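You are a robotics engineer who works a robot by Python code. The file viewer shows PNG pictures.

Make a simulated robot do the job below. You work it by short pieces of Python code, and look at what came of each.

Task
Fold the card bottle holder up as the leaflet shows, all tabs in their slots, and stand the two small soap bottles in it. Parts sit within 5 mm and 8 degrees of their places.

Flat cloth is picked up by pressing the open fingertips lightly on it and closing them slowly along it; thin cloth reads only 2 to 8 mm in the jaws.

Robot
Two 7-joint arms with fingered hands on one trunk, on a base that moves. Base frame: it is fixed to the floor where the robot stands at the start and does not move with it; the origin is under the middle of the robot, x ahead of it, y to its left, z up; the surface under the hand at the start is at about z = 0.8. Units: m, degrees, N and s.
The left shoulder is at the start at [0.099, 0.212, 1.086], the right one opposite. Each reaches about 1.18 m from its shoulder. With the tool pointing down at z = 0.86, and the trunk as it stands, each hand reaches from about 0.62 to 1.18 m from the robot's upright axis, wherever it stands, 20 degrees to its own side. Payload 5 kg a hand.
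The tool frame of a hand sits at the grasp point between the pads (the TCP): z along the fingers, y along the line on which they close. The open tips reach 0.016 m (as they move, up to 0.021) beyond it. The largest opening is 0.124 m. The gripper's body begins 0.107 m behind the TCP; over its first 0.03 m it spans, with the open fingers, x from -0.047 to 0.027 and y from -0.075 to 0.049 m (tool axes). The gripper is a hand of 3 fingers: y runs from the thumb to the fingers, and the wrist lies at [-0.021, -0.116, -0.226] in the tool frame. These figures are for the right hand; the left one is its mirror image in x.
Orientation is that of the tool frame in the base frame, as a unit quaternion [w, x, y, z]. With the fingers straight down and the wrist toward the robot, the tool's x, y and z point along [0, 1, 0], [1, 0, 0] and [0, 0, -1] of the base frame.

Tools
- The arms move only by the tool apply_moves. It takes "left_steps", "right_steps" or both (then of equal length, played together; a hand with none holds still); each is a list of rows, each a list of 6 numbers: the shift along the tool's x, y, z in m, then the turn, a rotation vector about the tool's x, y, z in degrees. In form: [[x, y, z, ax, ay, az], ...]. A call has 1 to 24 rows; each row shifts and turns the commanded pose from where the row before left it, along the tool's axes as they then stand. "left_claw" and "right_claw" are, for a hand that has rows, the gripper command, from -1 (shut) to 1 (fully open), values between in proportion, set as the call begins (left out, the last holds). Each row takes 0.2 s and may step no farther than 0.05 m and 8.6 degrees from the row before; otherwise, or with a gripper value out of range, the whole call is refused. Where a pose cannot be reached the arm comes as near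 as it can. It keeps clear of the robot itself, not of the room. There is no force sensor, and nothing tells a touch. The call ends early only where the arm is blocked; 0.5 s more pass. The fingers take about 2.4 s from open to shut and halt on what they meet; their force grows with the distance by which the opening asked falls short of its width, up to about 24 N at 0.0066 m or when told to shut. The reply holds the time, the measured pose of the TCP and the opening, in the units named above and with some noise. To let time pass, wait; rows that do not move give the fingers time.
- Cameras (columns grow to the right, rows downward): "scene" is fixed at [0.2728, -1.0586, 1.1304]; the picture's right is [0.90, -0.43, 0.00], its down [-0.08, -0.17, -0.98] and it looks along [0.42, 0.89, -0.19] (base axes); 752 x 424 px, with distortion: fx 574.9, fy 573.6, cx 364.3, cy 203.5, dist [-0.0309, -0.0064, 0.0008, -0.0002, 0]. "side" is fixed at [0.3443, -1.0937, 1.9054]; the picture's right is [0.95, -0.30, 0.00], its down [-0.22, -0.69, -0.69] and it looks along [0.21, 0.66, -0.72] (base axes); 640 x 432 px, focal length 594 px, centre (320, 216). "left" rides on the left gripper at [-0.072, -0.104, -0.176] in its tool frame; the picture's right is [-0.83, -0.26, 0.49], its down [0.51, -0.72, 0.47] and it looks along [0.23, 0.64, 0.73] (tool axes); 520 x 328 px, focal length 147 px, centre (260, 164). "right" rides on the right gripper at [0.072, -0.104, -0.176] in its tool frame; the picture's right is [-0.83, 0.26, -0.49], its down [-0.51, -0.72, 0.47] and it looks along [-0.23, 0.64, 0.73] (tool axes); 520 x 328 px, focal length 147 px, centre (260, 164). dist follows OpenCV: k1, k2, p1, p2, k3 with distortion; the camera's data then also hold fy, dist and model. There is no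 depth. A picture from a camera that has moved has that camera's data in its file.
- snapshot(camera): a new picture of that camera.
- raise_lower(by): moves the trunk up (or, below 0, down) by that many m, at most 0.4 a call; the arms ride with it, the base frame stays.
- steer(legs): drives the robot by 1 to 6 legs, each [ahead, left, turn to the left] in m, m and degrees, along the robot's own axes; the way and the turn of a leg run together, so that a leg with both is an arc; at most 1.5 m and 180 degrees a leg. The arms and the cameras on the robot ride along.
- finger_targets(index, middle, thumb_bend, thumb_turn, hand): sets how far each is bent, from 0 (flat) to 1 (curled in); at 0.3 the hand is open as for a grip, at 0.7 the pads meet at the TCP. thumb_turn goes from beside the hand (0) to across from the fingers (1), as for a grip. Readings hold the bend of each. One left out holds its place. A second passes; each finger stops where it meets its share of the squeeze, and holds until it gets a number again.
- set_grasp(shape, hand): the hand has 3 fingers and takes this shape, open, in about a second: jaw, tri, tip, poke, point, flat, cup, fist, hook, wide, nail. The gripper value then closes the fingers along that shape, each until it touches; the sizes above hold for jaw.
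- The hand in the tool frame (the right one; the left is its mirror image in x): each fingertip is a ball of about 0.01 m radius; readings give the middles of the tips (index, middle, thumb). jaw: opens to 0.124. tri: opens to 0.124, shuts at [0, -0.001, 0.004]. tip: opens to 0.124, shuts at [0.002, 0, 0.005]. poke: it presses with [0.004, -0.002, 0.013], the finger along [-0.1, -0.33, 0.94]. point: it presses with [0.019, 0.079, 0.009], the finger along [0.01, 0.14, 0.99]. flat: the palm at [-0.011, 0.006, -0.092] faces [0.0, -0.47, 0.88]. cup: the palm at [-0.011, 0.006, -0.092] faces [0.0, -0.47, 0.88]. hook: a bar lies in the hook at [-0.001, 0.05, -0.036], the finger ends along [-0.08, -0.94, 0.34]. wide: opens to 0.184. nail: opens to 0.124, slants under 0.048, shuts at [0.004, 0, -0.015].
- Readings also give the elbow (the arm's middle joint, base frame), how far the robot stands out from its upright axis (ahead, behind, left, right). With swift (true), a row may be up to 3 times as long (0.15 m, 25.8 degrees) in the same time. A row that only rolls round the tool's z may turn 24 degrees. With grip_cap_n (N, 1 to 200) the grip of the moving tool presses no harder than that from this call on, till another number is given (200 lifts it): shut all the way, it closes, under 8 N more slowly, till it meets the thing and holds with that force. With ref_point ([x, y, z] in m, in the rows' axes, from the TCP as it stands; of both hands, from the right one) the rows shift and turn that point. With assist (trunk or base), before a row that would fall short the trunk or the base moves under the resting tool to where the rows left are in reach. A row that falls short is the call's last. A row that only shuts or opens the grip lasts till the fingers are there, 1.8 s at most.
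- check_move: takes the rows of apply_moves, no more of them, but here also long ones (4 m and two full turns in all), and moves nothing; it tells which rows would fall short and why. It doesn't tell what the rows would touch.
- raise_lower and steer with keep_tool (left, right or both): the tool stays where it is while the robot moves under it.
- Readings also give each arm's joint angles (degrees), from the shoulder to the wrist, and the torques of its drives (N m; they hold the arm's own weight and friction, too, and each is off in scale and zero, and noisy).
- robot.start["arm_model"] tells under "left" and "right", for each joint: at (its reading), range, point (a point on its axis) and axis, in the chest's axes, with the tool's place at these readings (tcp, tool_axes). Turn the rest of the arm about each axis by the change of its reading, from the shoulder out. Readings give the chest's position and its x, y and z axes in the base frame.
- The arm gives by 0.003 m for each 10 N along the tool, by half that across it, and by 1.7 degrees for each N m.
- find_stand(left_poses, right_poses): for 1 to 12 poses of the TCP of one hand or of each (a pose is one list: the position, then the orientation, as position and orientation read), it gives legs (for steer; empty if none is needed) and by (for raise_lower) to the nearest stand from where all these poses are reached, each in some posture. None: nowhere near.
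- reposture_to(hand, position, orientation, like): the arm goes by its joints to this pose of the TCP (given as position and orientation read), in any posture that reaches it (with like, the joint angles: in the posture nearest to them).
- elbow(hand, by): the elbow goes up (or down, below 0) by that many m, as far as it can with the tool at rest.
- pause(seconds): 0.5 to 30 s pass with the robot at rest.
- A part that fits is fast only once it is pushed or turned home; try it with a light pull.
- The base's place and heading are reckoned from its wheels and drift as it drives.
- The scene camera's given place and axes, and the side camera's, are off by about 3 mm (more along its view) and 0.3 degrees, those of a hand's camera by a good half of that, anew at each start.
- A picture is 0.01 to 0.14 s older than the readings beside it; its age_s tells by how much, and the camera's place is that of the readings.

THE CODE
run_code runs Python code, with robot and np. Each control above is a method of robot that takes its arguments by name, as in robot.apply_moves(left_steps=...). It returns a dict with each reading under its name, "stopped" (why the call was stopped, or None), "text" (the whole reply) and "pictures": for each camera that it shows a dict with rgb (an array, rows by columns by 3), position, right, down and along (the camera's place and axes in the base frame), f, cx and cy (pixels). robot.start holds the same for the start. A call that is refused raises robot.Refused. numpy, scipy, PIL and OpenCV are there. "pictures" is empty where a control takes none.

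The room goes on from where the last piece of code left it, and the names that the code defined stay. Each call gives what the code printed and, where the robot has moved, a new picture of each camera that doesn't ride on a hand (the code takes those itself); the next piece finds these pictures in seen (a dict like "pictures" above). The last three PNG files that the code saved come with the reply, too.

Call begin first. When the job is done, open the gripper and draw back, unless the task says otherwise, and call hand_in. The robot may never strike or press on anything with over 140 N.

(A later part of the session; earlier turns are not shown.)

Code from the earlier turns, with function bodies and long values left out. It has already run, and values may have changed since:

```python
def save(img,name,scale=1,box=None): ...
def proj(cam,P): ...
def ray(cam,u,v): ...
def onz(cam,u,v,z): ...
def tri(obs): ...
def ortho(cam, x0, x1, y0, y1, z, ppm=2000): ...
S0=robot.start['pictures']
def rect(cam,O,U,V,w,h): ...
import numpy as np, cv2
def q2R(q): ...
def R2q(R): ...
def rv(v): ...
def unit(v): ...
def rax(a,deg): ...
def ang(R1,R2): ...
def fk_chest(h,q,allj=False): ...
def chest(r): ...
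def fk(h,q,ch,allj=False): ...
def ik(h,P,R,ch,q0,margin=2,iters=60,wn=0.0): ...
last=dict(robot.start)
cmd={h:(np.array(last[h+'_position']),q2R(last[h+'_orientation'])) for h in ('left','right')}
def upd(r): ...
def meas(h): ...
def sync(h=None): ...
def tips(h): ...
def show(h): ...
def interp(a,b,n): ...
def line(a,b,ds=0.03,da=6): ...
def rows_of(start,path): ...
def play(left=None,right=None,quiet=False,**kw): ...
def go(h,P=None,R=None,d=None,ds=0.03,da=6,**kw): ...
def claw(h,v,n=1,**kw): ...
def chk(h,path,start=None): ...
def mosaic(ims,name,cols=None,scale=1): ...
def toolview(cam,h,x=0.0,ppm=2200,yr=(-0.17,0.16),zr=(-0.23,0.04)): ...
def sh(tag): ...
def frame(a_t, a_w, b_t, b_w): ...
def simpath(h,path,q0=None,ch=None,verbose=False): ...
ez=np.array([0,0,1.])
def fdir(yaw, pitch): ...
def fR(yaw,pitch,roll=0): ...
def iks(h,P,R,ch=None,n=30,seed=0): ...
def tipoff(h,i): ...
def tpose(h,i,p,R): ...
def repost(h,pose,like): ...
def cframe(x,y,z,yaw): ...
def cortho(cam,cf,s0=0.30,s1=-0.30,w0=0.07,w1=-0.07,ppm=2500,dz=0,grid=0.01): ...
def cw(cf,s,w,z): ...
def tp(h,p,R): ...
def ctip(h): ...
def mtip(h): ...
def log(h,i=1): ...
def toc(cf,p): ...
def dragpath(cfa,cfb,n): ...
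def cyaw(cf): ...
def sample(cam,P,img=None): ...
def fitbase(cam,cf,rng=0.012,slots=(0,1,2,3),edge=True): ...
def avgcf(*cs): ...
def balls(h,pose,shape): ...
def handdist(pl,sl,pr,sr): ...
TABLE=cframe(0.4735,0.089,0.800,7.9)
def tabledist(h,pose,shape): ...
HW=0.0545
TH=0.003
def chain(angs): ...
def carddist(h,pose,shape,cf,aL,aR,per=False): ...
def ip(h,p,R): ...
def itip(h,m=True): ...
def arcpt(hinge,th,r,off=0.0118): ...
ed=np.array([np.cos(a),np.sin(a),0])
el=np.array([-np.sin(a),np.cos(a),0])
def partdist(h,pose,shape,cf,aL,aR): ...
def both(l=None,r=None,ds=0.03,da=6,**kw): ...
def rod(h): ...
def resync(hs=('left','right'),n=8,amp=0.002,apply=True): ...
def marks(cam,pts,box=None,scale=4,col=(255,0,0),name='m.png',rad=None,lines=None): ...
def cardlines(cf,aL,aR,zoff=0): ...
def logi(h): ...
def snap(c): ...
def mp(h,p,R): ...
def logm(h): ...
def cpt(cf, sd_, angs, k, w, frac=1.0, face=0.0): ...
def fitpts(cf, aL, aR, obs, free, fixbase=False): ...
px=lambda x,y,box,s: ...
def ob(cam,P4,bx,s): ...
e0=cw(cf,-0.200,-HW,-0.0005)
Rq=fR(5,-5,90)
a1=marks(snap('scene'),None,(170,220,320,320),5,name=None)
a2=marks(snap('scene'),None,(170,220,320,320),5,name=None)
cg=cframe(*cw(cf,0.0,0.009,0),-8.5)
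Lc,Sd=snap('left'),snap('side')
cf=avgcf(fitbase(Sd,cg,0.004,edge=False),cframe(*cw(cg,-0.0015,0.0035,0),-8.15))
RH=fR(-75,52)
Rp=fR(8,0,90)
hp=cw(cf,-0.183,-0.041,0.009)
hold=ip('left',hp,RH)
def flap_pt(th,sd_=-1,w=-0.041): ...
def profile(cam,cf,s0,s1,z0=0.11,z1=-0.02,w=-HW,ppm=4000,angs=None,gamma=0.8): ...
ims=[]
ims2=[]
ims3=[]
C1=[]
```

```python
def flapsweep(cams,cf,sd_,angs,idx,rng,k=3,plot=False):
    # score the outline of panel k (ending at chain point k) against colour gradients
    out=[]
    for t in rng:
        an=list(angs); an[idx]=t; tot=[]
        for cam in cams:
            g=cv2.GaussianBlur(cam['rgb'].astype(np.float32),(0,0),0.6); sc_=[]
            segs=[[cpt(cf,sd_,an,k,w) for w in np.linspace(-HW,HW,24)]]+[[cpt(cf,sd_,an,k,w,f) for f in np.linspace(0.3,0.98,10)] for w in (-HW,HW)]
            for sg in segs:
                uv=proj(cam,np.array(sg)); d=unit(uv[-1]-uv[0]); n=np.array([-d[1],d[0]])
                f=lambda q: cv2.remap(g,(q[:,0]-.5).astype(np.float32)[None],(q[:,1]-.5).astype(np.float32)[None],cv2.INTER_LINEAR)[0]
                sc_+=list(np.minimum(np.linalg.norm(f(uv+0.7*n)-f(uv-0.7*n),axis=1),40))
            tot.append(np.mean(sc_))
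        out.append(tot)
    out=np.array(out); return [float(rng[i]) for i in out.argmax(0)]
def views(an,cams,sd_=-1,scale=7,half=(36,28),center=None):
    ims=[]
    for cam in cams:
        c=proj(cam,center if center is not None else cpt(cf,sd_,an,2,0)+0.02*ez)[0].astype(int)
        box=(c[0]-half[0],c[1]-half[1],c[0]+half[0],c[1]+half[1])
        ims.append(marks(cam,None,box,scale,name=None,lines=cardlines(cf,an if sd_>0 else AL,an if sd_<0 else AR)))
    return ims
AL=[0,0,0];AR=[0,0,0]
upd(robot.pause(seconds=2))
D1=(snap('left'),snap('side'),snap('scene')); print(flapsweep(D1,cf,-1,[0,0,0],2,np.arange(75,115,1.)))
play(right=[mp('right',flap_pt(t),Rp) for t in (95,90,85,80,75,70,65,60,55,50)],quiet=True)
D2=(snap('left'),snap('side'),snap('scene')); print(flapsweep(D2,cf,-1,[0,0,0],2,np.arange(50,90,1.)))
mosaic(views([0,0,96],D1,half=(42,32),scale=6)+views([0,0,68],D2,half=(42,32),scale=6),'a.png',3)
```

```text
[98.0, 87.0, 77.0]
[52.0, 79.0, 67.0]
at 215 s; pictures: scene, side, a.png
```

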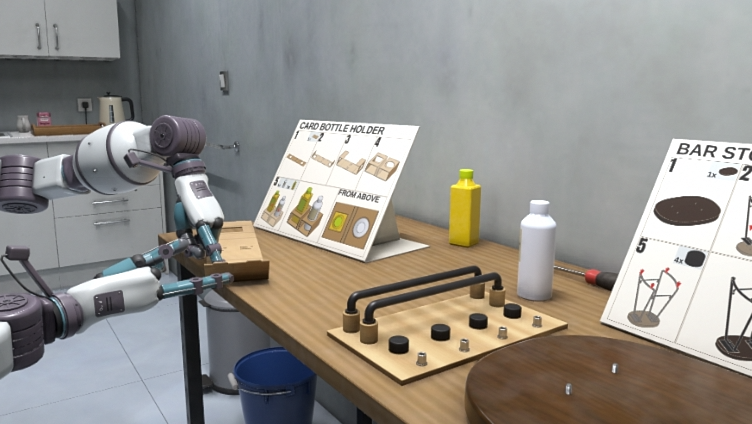

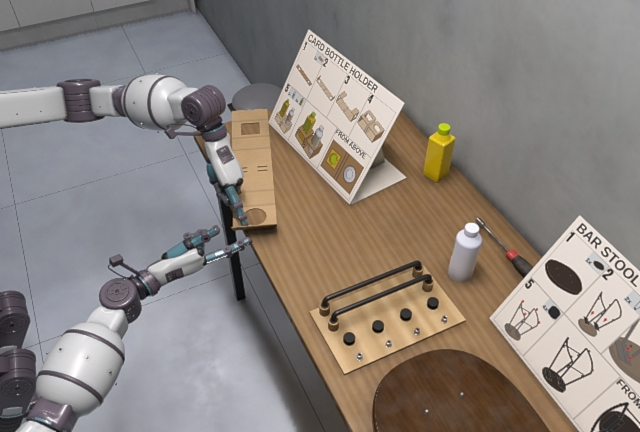

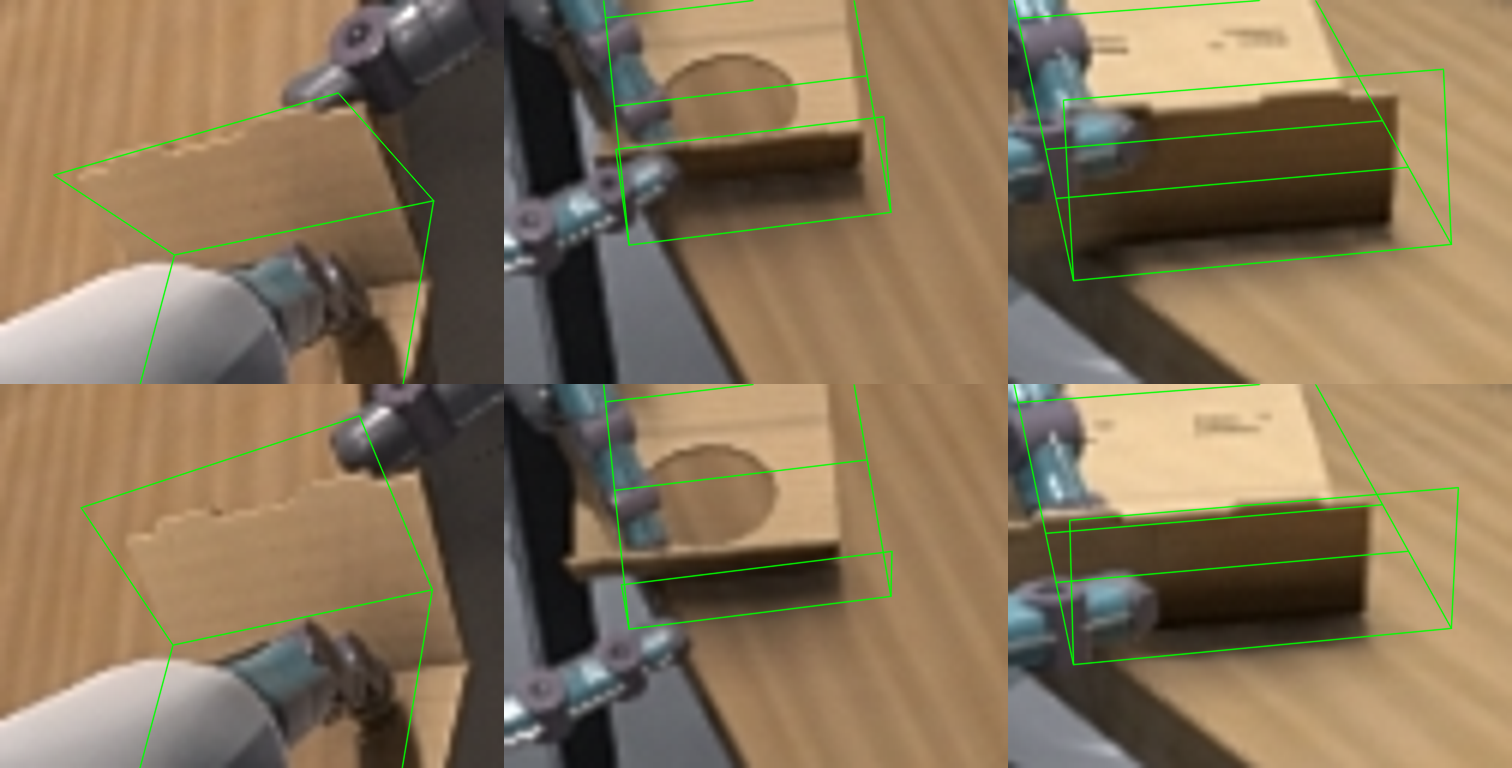

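```python
E=[]
for k in range(4):
    E.append((snap('left'),snap('side'))); logi('left'); print(last['t'],last['left_bend'],last['left_joint angles'])
    if k<3: upd(robot.pause(seconds=0.5))
both(l=(cmd['left'][0]+0.035*ez,RH),ds=0.006,quiet=True)
E.append((snap('left'),snap('side')))
mosaic([cortho(c,cf,s0=0.33,s1=-0.27,w0=0.085,w1=-0.085,ppm=2000) for c in (C1[-1][2],D1[1],D2[1],E[0][1],E[3][1],E[4][1])],'a.png',1)
```

```text
l cmd [-183.  -41.   -2.] meas [-181.2  -38.3    5.6] rot [-1.17 -0.72  0.5 ] fing [-6.9 -1.6 -1.3] [7.3, 0.54, -0.01, 0.19]
214.7 [0.0, 1.0, 1.0, 0.87] [103.8, 21.7, -61.3, 85.8, 74.9, -82.4, -18.0]
l cmd [-183.  -41.   -2.] meas [-183.   -41.3    5. ] rot [-1.07 -0.71 -0.44] fing [ 7.1  0.6 -1. ] [5.81, -0.41, 0.55, 0.39]
215.3 [0.0, 1.0, 1.0, 0.87] [103.8, 21.7, -61.3, 85.8, 75.2, -82.4, -18.8]
l cmd [-183.  -41.   -2.] meas [-180.   -37.7    6.2] rot [-0.92 -0.74  0.37] fing [-5.1  0.2 -1.5] [8.12, 0.45, -0.27, -0.05]
215.9 [0.0, 1.0, 1.0, 0.87] [103.9, 21.7, -61.3, 85.8, 74.9, -82.5, -18.1]
l cmd [-183.  -41.   -2.] meas [-183.1  -42.2    6.5] rot [-1.18 -0.76 -0.34] fing [ 6.2  0.4 -0.8] [5.68, -0.69, 0.48, 0.37]
216.6 [0.0, 1.0, 1.0, 0.87] [103.7, 21.7, -61.2, 85.9, 75.3, -82.4, -18.8]
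at 218 s; pictures: scene, side
```

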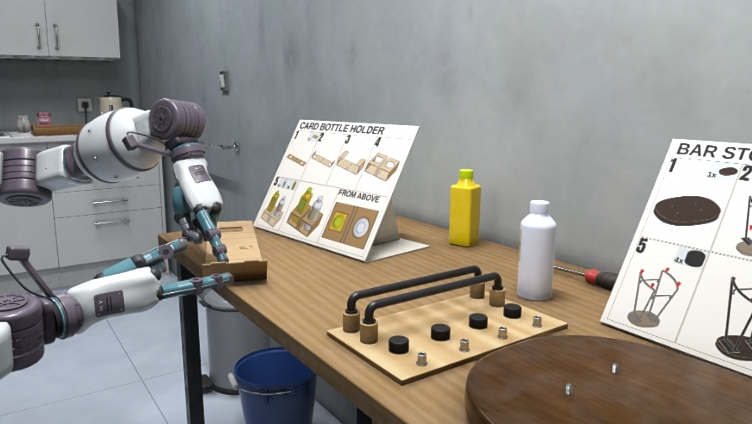

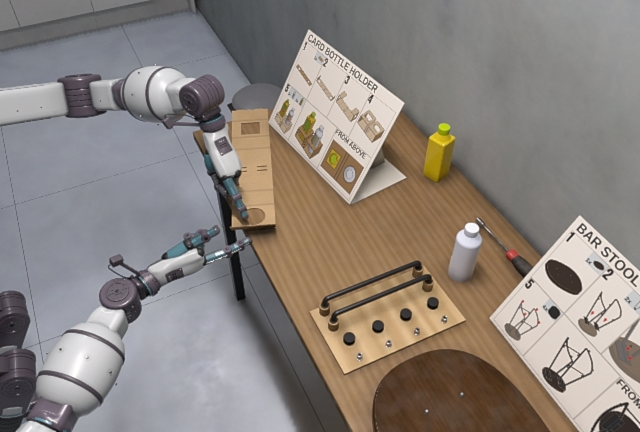

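View /workdir/runs/start0/a.png

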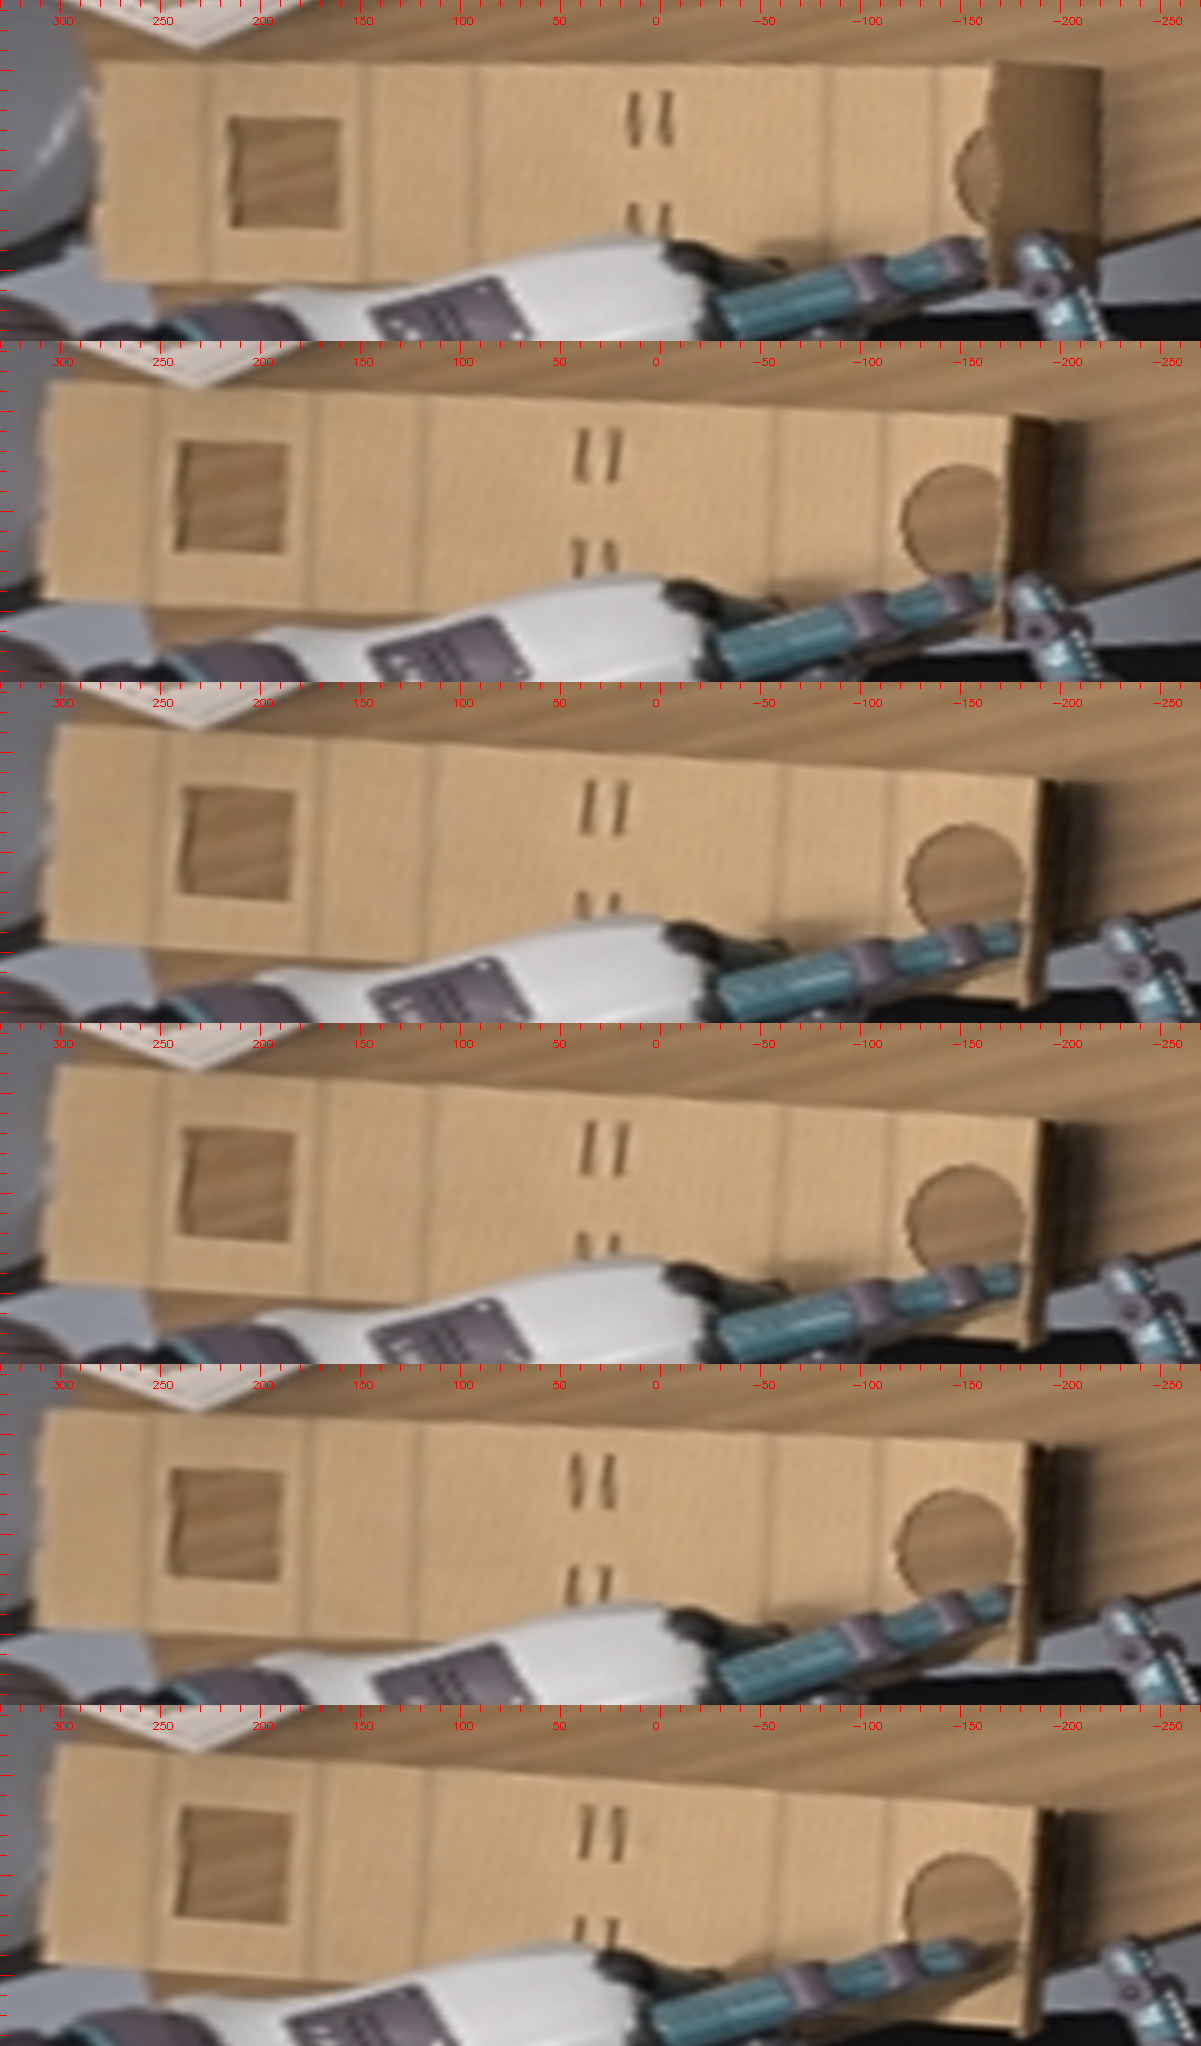

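```python
both(l=ip('left',cw(cf,-0.02,-0.06,0.10),fR(-40,45)),r=mp('right',ctip('right')-0.07*ed-0.03*el,Rp),quiet=True)
upd(robot.set_grasp(shape='flat',hand='left')); upd(robot.pause(seconds=2))
F1=(snap('left'),snap('side'),snap('scene'))
cg=cframe(*cw(cf,0.029,-0.002,0),cyaw(cf)-3.8)
c3=fitbase(F1[1],cg,0.004,edge=False)
cf=cg
print(flapsweep(F1,cf,-1,[0,0,0],2,np.arange(40,90,1.)))
mosaic(views([0,0,56],F1,half=(42,32),scale=6),'a.png',3)
save(cortho(F1[1],cf),'b.png')
```

```text
base [0.5372 0.1414 0.803 ] -12.26 shift w,s,yaw [-5.37  1.63 -0.51] score -72.2
[50.0, 54.0, 55.0]
at 224 s; pictures: scene, side, a.png, b.png
```

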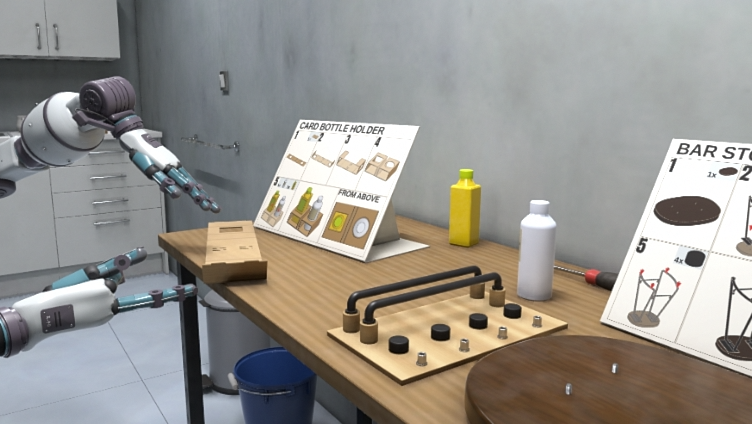

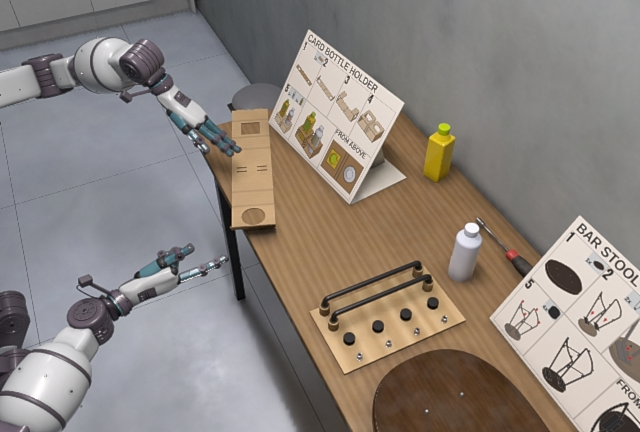

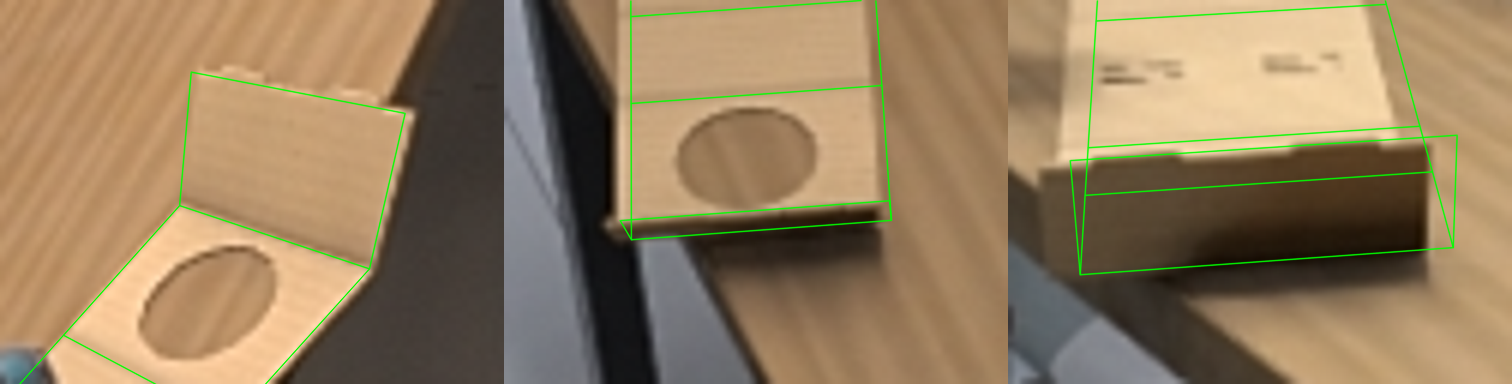

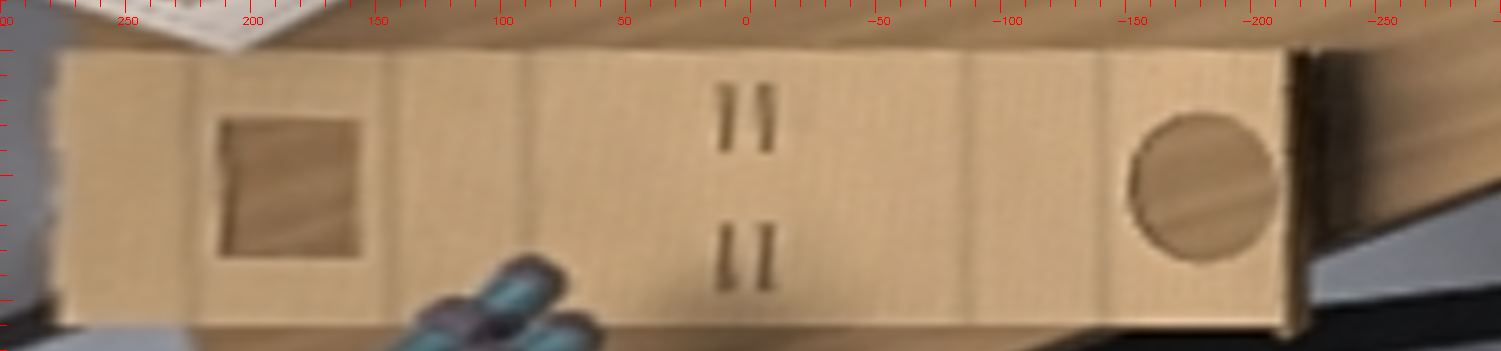

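```python
cf=cframe(*cw(cg,0.001,-0.004,0),-11.9)
# has the leaflet moved?
a=S0['side']['rgb'][25:210,280:410].astype(np.float32).mean(2); b=F1[1]['rgb'][25:210,280:410].astype(np.float32).mean(2)
print(cv2.phaseCorrelate(a[40:],b[40:]))
RL=fR(-25,40)
p=cw(cf,0.115,0.0,0.004)
both(l=tp('left',p+0.03*ez,RL),quiet=True); both(l=tp('left',p,RL),ds=0.005,quiet=True); logm('left')
both(l=tp('left',p-0.046*cf[1][:,0],RL),ds=0.004,quiet=True); logm('left')
for k in range(3):
    upd(robot.pause(seconds=0.5)); logm('left')
both(l=(cmd['left'][0]+0.04*ez,RL),ds=0.008,quiet=True)
cg=cframe(*cw(cf,-0.001,-0.022,0),-6)
Lc,Sd=snap('left'),snap('side')
c1=fitbase(Lc,cg,0.008);c3=fitbase(Sd,cg,0.008,edge=False)
mosaic([cortho(c,c3,w0=0.09,w1=-0.09) for c in (Lc,Sd)],'a.png',1)
```

```text
((0.5199038336623971, 0.03326923242799751), 0.9557593993198724)
l cmd [115.   0.   4.] meas [115.8  -0.8  10.1] rot [ 0.17 -0.74  0.27] fing [-0.2 -2.4  3.4] [7.32, -0.18, 0.86, 0.45]
l cmd [115. -46.   4.] meas [113.9 -47.3   8.8] rot [ 0.22 -0.33  0.11] fing [-0.4 -1.6 -0.6] [7.04, -0.25, 1.02, 0.65]
l cmd [115. -46.   4.] meas [114.  -47.8   9.4] rot [ 0.07 -0.5   0.11] fing [-0.3 -1.5  1.8] [6.72, -0.41, 1.2, 0.42]
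l cmd [115. -46.   4.] meas [116.2 -46.3   8.3] rot [ 0.22 -0.33  0.21] fing [-0.8  0.7 -1.1] [5.53, -0.35, 1.26, 0.52]
l cmd [115. -46.   4.] meas [116.4 -46.2   7.9] rot [ 0.13 -0.1   0.21] fing [-0.8  0.7 -1.1] [7.55, -0.34, 1.24, 0.33]
base [0.5233 0.1437 0.803 ] -9.5 shift w,s,yaw [ 6.6   0.31 -3.5 ] score -44.1
base [0.5316 0.1431 0.803 ] -9.24 shift w,s,yaw [14.97  0.59 -3.24] score -70.6
at 234 s; pictures: scene, side, a.png
```

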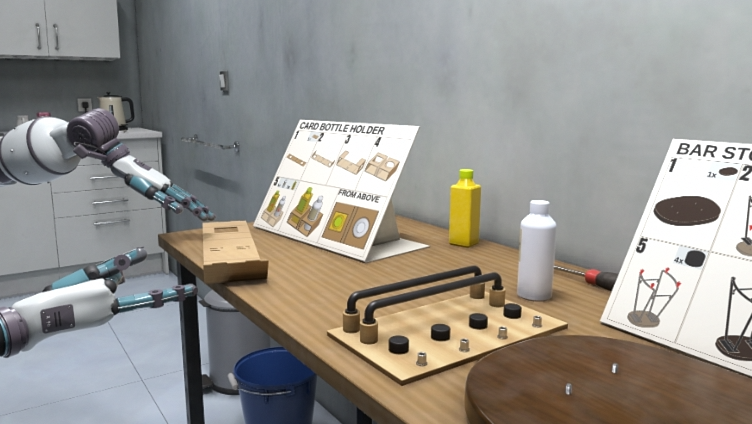

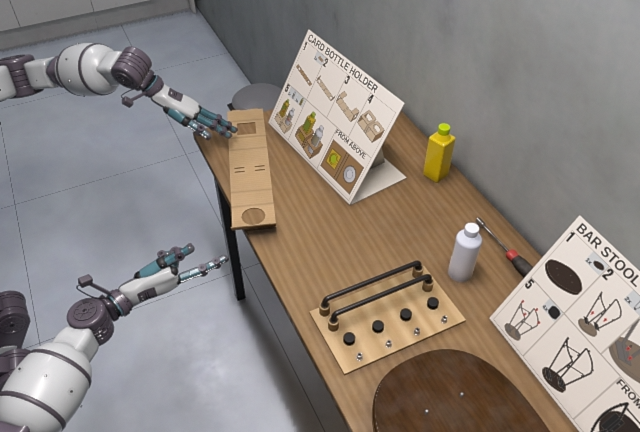

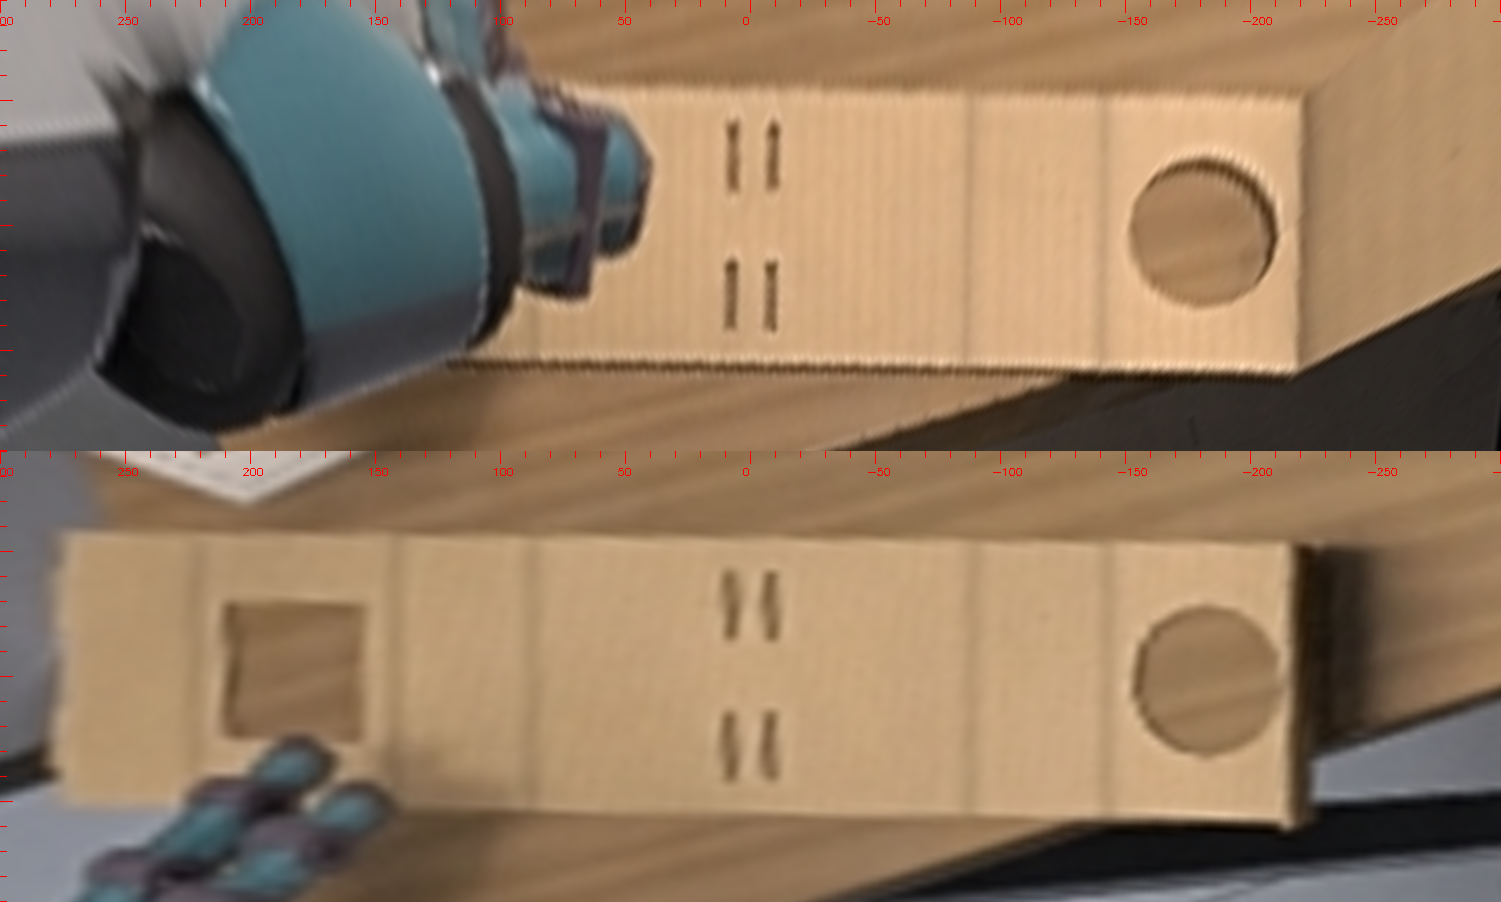

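```python
cf=cframe(*cw(c3,-0.0005,0,0),-9.9)
RL=fR(-25,50)
both(l=tp('left',cw(cf,0.182,0.0,0.04),RL),quiet=True)
resync(('left',),n=6)
both(l=tp('left',cw(cf,0.182,-0.005,0.0065),RL),ds=0.005,quiet=True); logm('left')
both(l=tp('left',cw(cf,0.182,-0.005-0.016-0.040,0.0065),RL),ds=0.004,quiet=True); logm('left')
both(l=(cmd['left'][0]+0.008*ed,RL),quiet=True)
both(l=(cmd['left'][0]+0.06*ez,RL),ds=0.008,quiet=True)
cg=cframe(*cw(cf,0,-0.017,0),-3)
Lc,Sd=snap('left'),snap('side')
c3=fitbase(Sd,cg,0.012,edge=False)
mosaic([cortho(c,c3,w0=0.09,w1=-0.09) for c in (Lc,Sd)],'a.png',1)
```

```text
left mean [-0.02  0.64  1.47  0.11  0.05  0.13] sd [0.8  0.79 0.76 0.   0.   0.  ]
l cmd [182.   -5.    6.5] meas [181.3  -4.9   7.8] rot [0.1  0.07 0.13] fing [-0.6 -0.7  0.8] [6.71, 0.0, 1.36, 0.3]
l cmd [182.  -61.    6.5] meas [181.9 -59.6   7.9] rot [ 0.1  -0.25  0.12] fing [-0.6 -0.7  0.8] [4.99, 0.0, 1.06, 0.53]
base [0.5205 0.1487 0.803 ] -4.65 shift w,s,yaw [ 5.5   3.47 -1.65] score -76.4
at 246 s; pictures: scene, side, a.png
```

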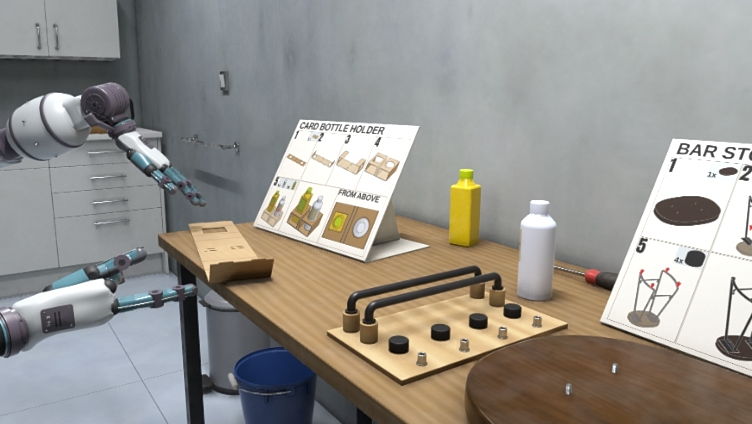

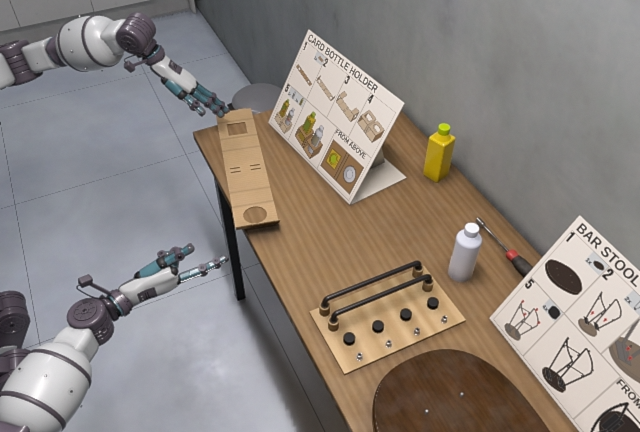

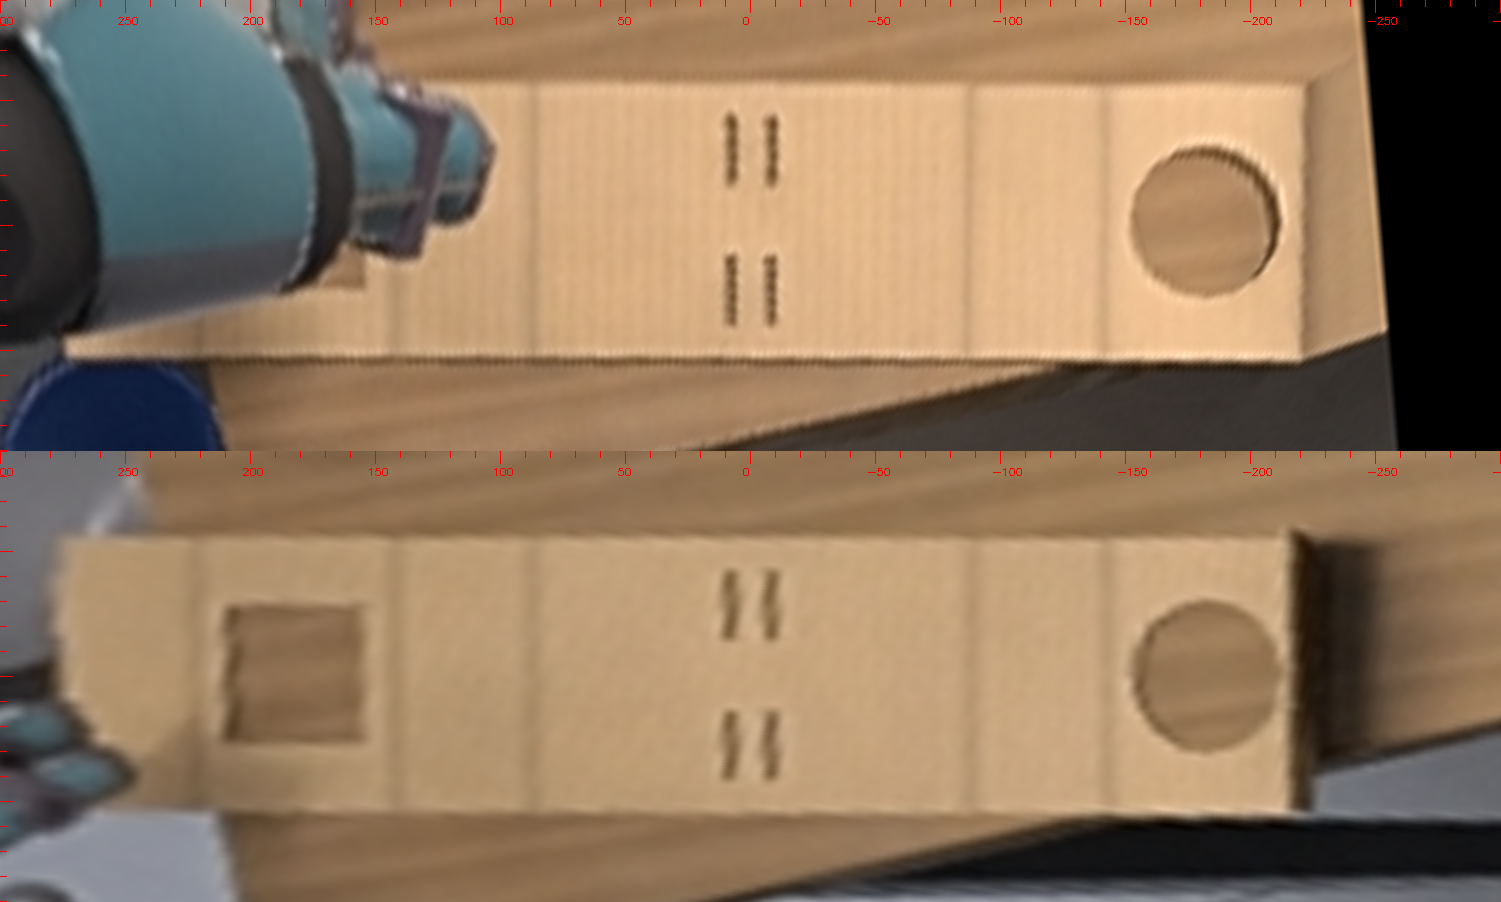

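```python
cf=cframe(0.5208,0.1485,0.803,-4.75)
RH=fR(-72,36); Rp=fR(12,0,90)
hp=cw(cf,-0.160,-0.038,0.009); hold=tp('left',hp,RH); print(toc(TABLE,hp))
print(partdist('left',hold,'flat',cf,[0,0,0],[0,0,135])); print(np.round(simpath('left',line(cmd['left'],hold))[-1],1))
def flap_pt(th,sd_=-1,w=-0.039):
    r=0.046-0.00010*(th-45); o=arcpt(chain([0,0,0])[2],th,r,0.0105)
    return cw(cf,sd_*o[0],w,o[1])
for th in (40,90,110,125,135,145):
    p=mp('right',flap_pt(th),Rp)
    print('  ',th,handdist(hold,'flat',p,'mrodx'),handdist(hold,'flat',p,'mrod'),tabledist('right',p,'mrod'))
both(r=mp('right',flap_pt(35,w=-0.10),Rp),l=tp('left',hp+0.06*ez,RH))
both(l=tp('left',hp+0.015*ez,RH),quiet=True)
both(r=mp('right',flap_pt(35),Rp),ds=0.01,quiet=True); logm('right')
both(l=tp('left',hp-0.009*ez,RH),ds=0.005,quiet=True); logm('left')
play(right=[mp('right',flap_pt(t),Rp) for t in np.arange(40,136,5)],quiet=True); logm('right'); logm('left')
G1=(snap('left'),snap('side'),snap('scene'))
play(right=[mp('right',flap_pt(t),Rp) for t in np.arange(128,64,-7)],quiet=True); logm('right'); logm('left')
G2=(snap('left'),snap('side'),snap('scene'))
both(l=(cmd['left'][0]+0.04*ez+0.02*el,RH),r=(cmd['right'][0]-0.015*el,Rp),ds=0.008,quiet=True)
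G3=(snap('left'),snap('side'),snap('scene'))
mosaic(views([0,0,132],G1,half=(42,32),scale=6)+views([0,0,90],G3,half=(42,32),scale=6),'a.png',3)
mosaic([cortho(c[1],cf) for c in (G1,G2,G3)],'b.png',1)
```

```text
[-0.0954 -0.0171  0.012 ]
[('middle', (-1.5, 1.5)), ('index', (10.9, 15.0)), ('palmA', (68.0, 66.3)), ('th2', (70.9, 68.5))]
[ 92.8  34.2 -54.8  99.5  77.4 -68.8 -19.1   0. ]
   40 (93.3, 'index', 'i1') (83.4, 'index', 'middle') (14.9, 'middle')
   90 (65.8, 'th2', 'i2') (57.9, 'middle', 'middle') (32.6, 'middle')
   110 (52.3, 'th2', 'i2') (44.7, 'middle', 'middle') (31.7, 'middle')
   125 (42.3, 'th2', 'i2') (34.6, 'middle', 'middle') (28.2, 'middle')
   135 (36.1, 'th2', 'i2') (28.0, 'middle', 'middle') (24.6, 'middle')
   145 (30.6, 'th2', 'i1') (21.9, 'middle', 'middle') (20.2, 'middle')
left P [0.3983 0.1004 0.8404] err mm [-1.3 -1.9  1.1] rot [ 0.3 -0.  -0.3] w 0.0 q [97.2, 33.9, -53.2, 100.6, 79.8, -73.1, -16.3]
right P [ 0.2825 -0.0404  0.8332] err mm [-1.2  0.8 -1.9] rot [-0.  -0.1 -0.2] w 0.0731 q [37.6, 58.1, -34.1, 134.3, 140.4, 28.1, -5.2]
r cmd [-266.5  -39.    16.9] meas [-265.   -39.8   16.8] rot [-0.01 -0.11 -0.1 ] fing [-0.4 -1.2  0.2] [9.04, -0.83, -0.3, -0.26]
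l cmd [-160.  -38.   -0.] meas [-160.   -38.7    4.8] rot [-0.56 -0.62  0.11] fing [-0.5  1.  -3. ] [8.83, 0.64, 0.94, 0.5]
r cmd [-203.3  -39.    32.1] meas [-204.9  -41.9   32.4] rot [-0.2  -0.27 -0.62] fing [-0.1  1.7 -3.8] [9.28, -0.84, -1.42, -0.1]
l cmd [-160.  -38.   -0.] meas [-158.9  -37.7    7.3] rot [-1.28 -0.97  0.11] fing [-0.4 -0.2  1.8] [8.31, 0.5, 0.14, 0.39]
r cmd [-250.1  -39.    33.9] meas [-248.3  -39.8   32.9] rot [-0.19 -0.16 -0.15] fing [-0.6  0.2  0.5] [9.15, -0.95, -0.32, -0.24]
l cmd [-160.  -38.   -0.] meas [-158.8  -37.5    6.5] rot [-1.21 -0.83  0.11] fing [-0.2 -0.8  0.5] [8.25, 0.4, 0.28, 0.39]
at 261 s; pictures: scene, side, a.png, b.png
```

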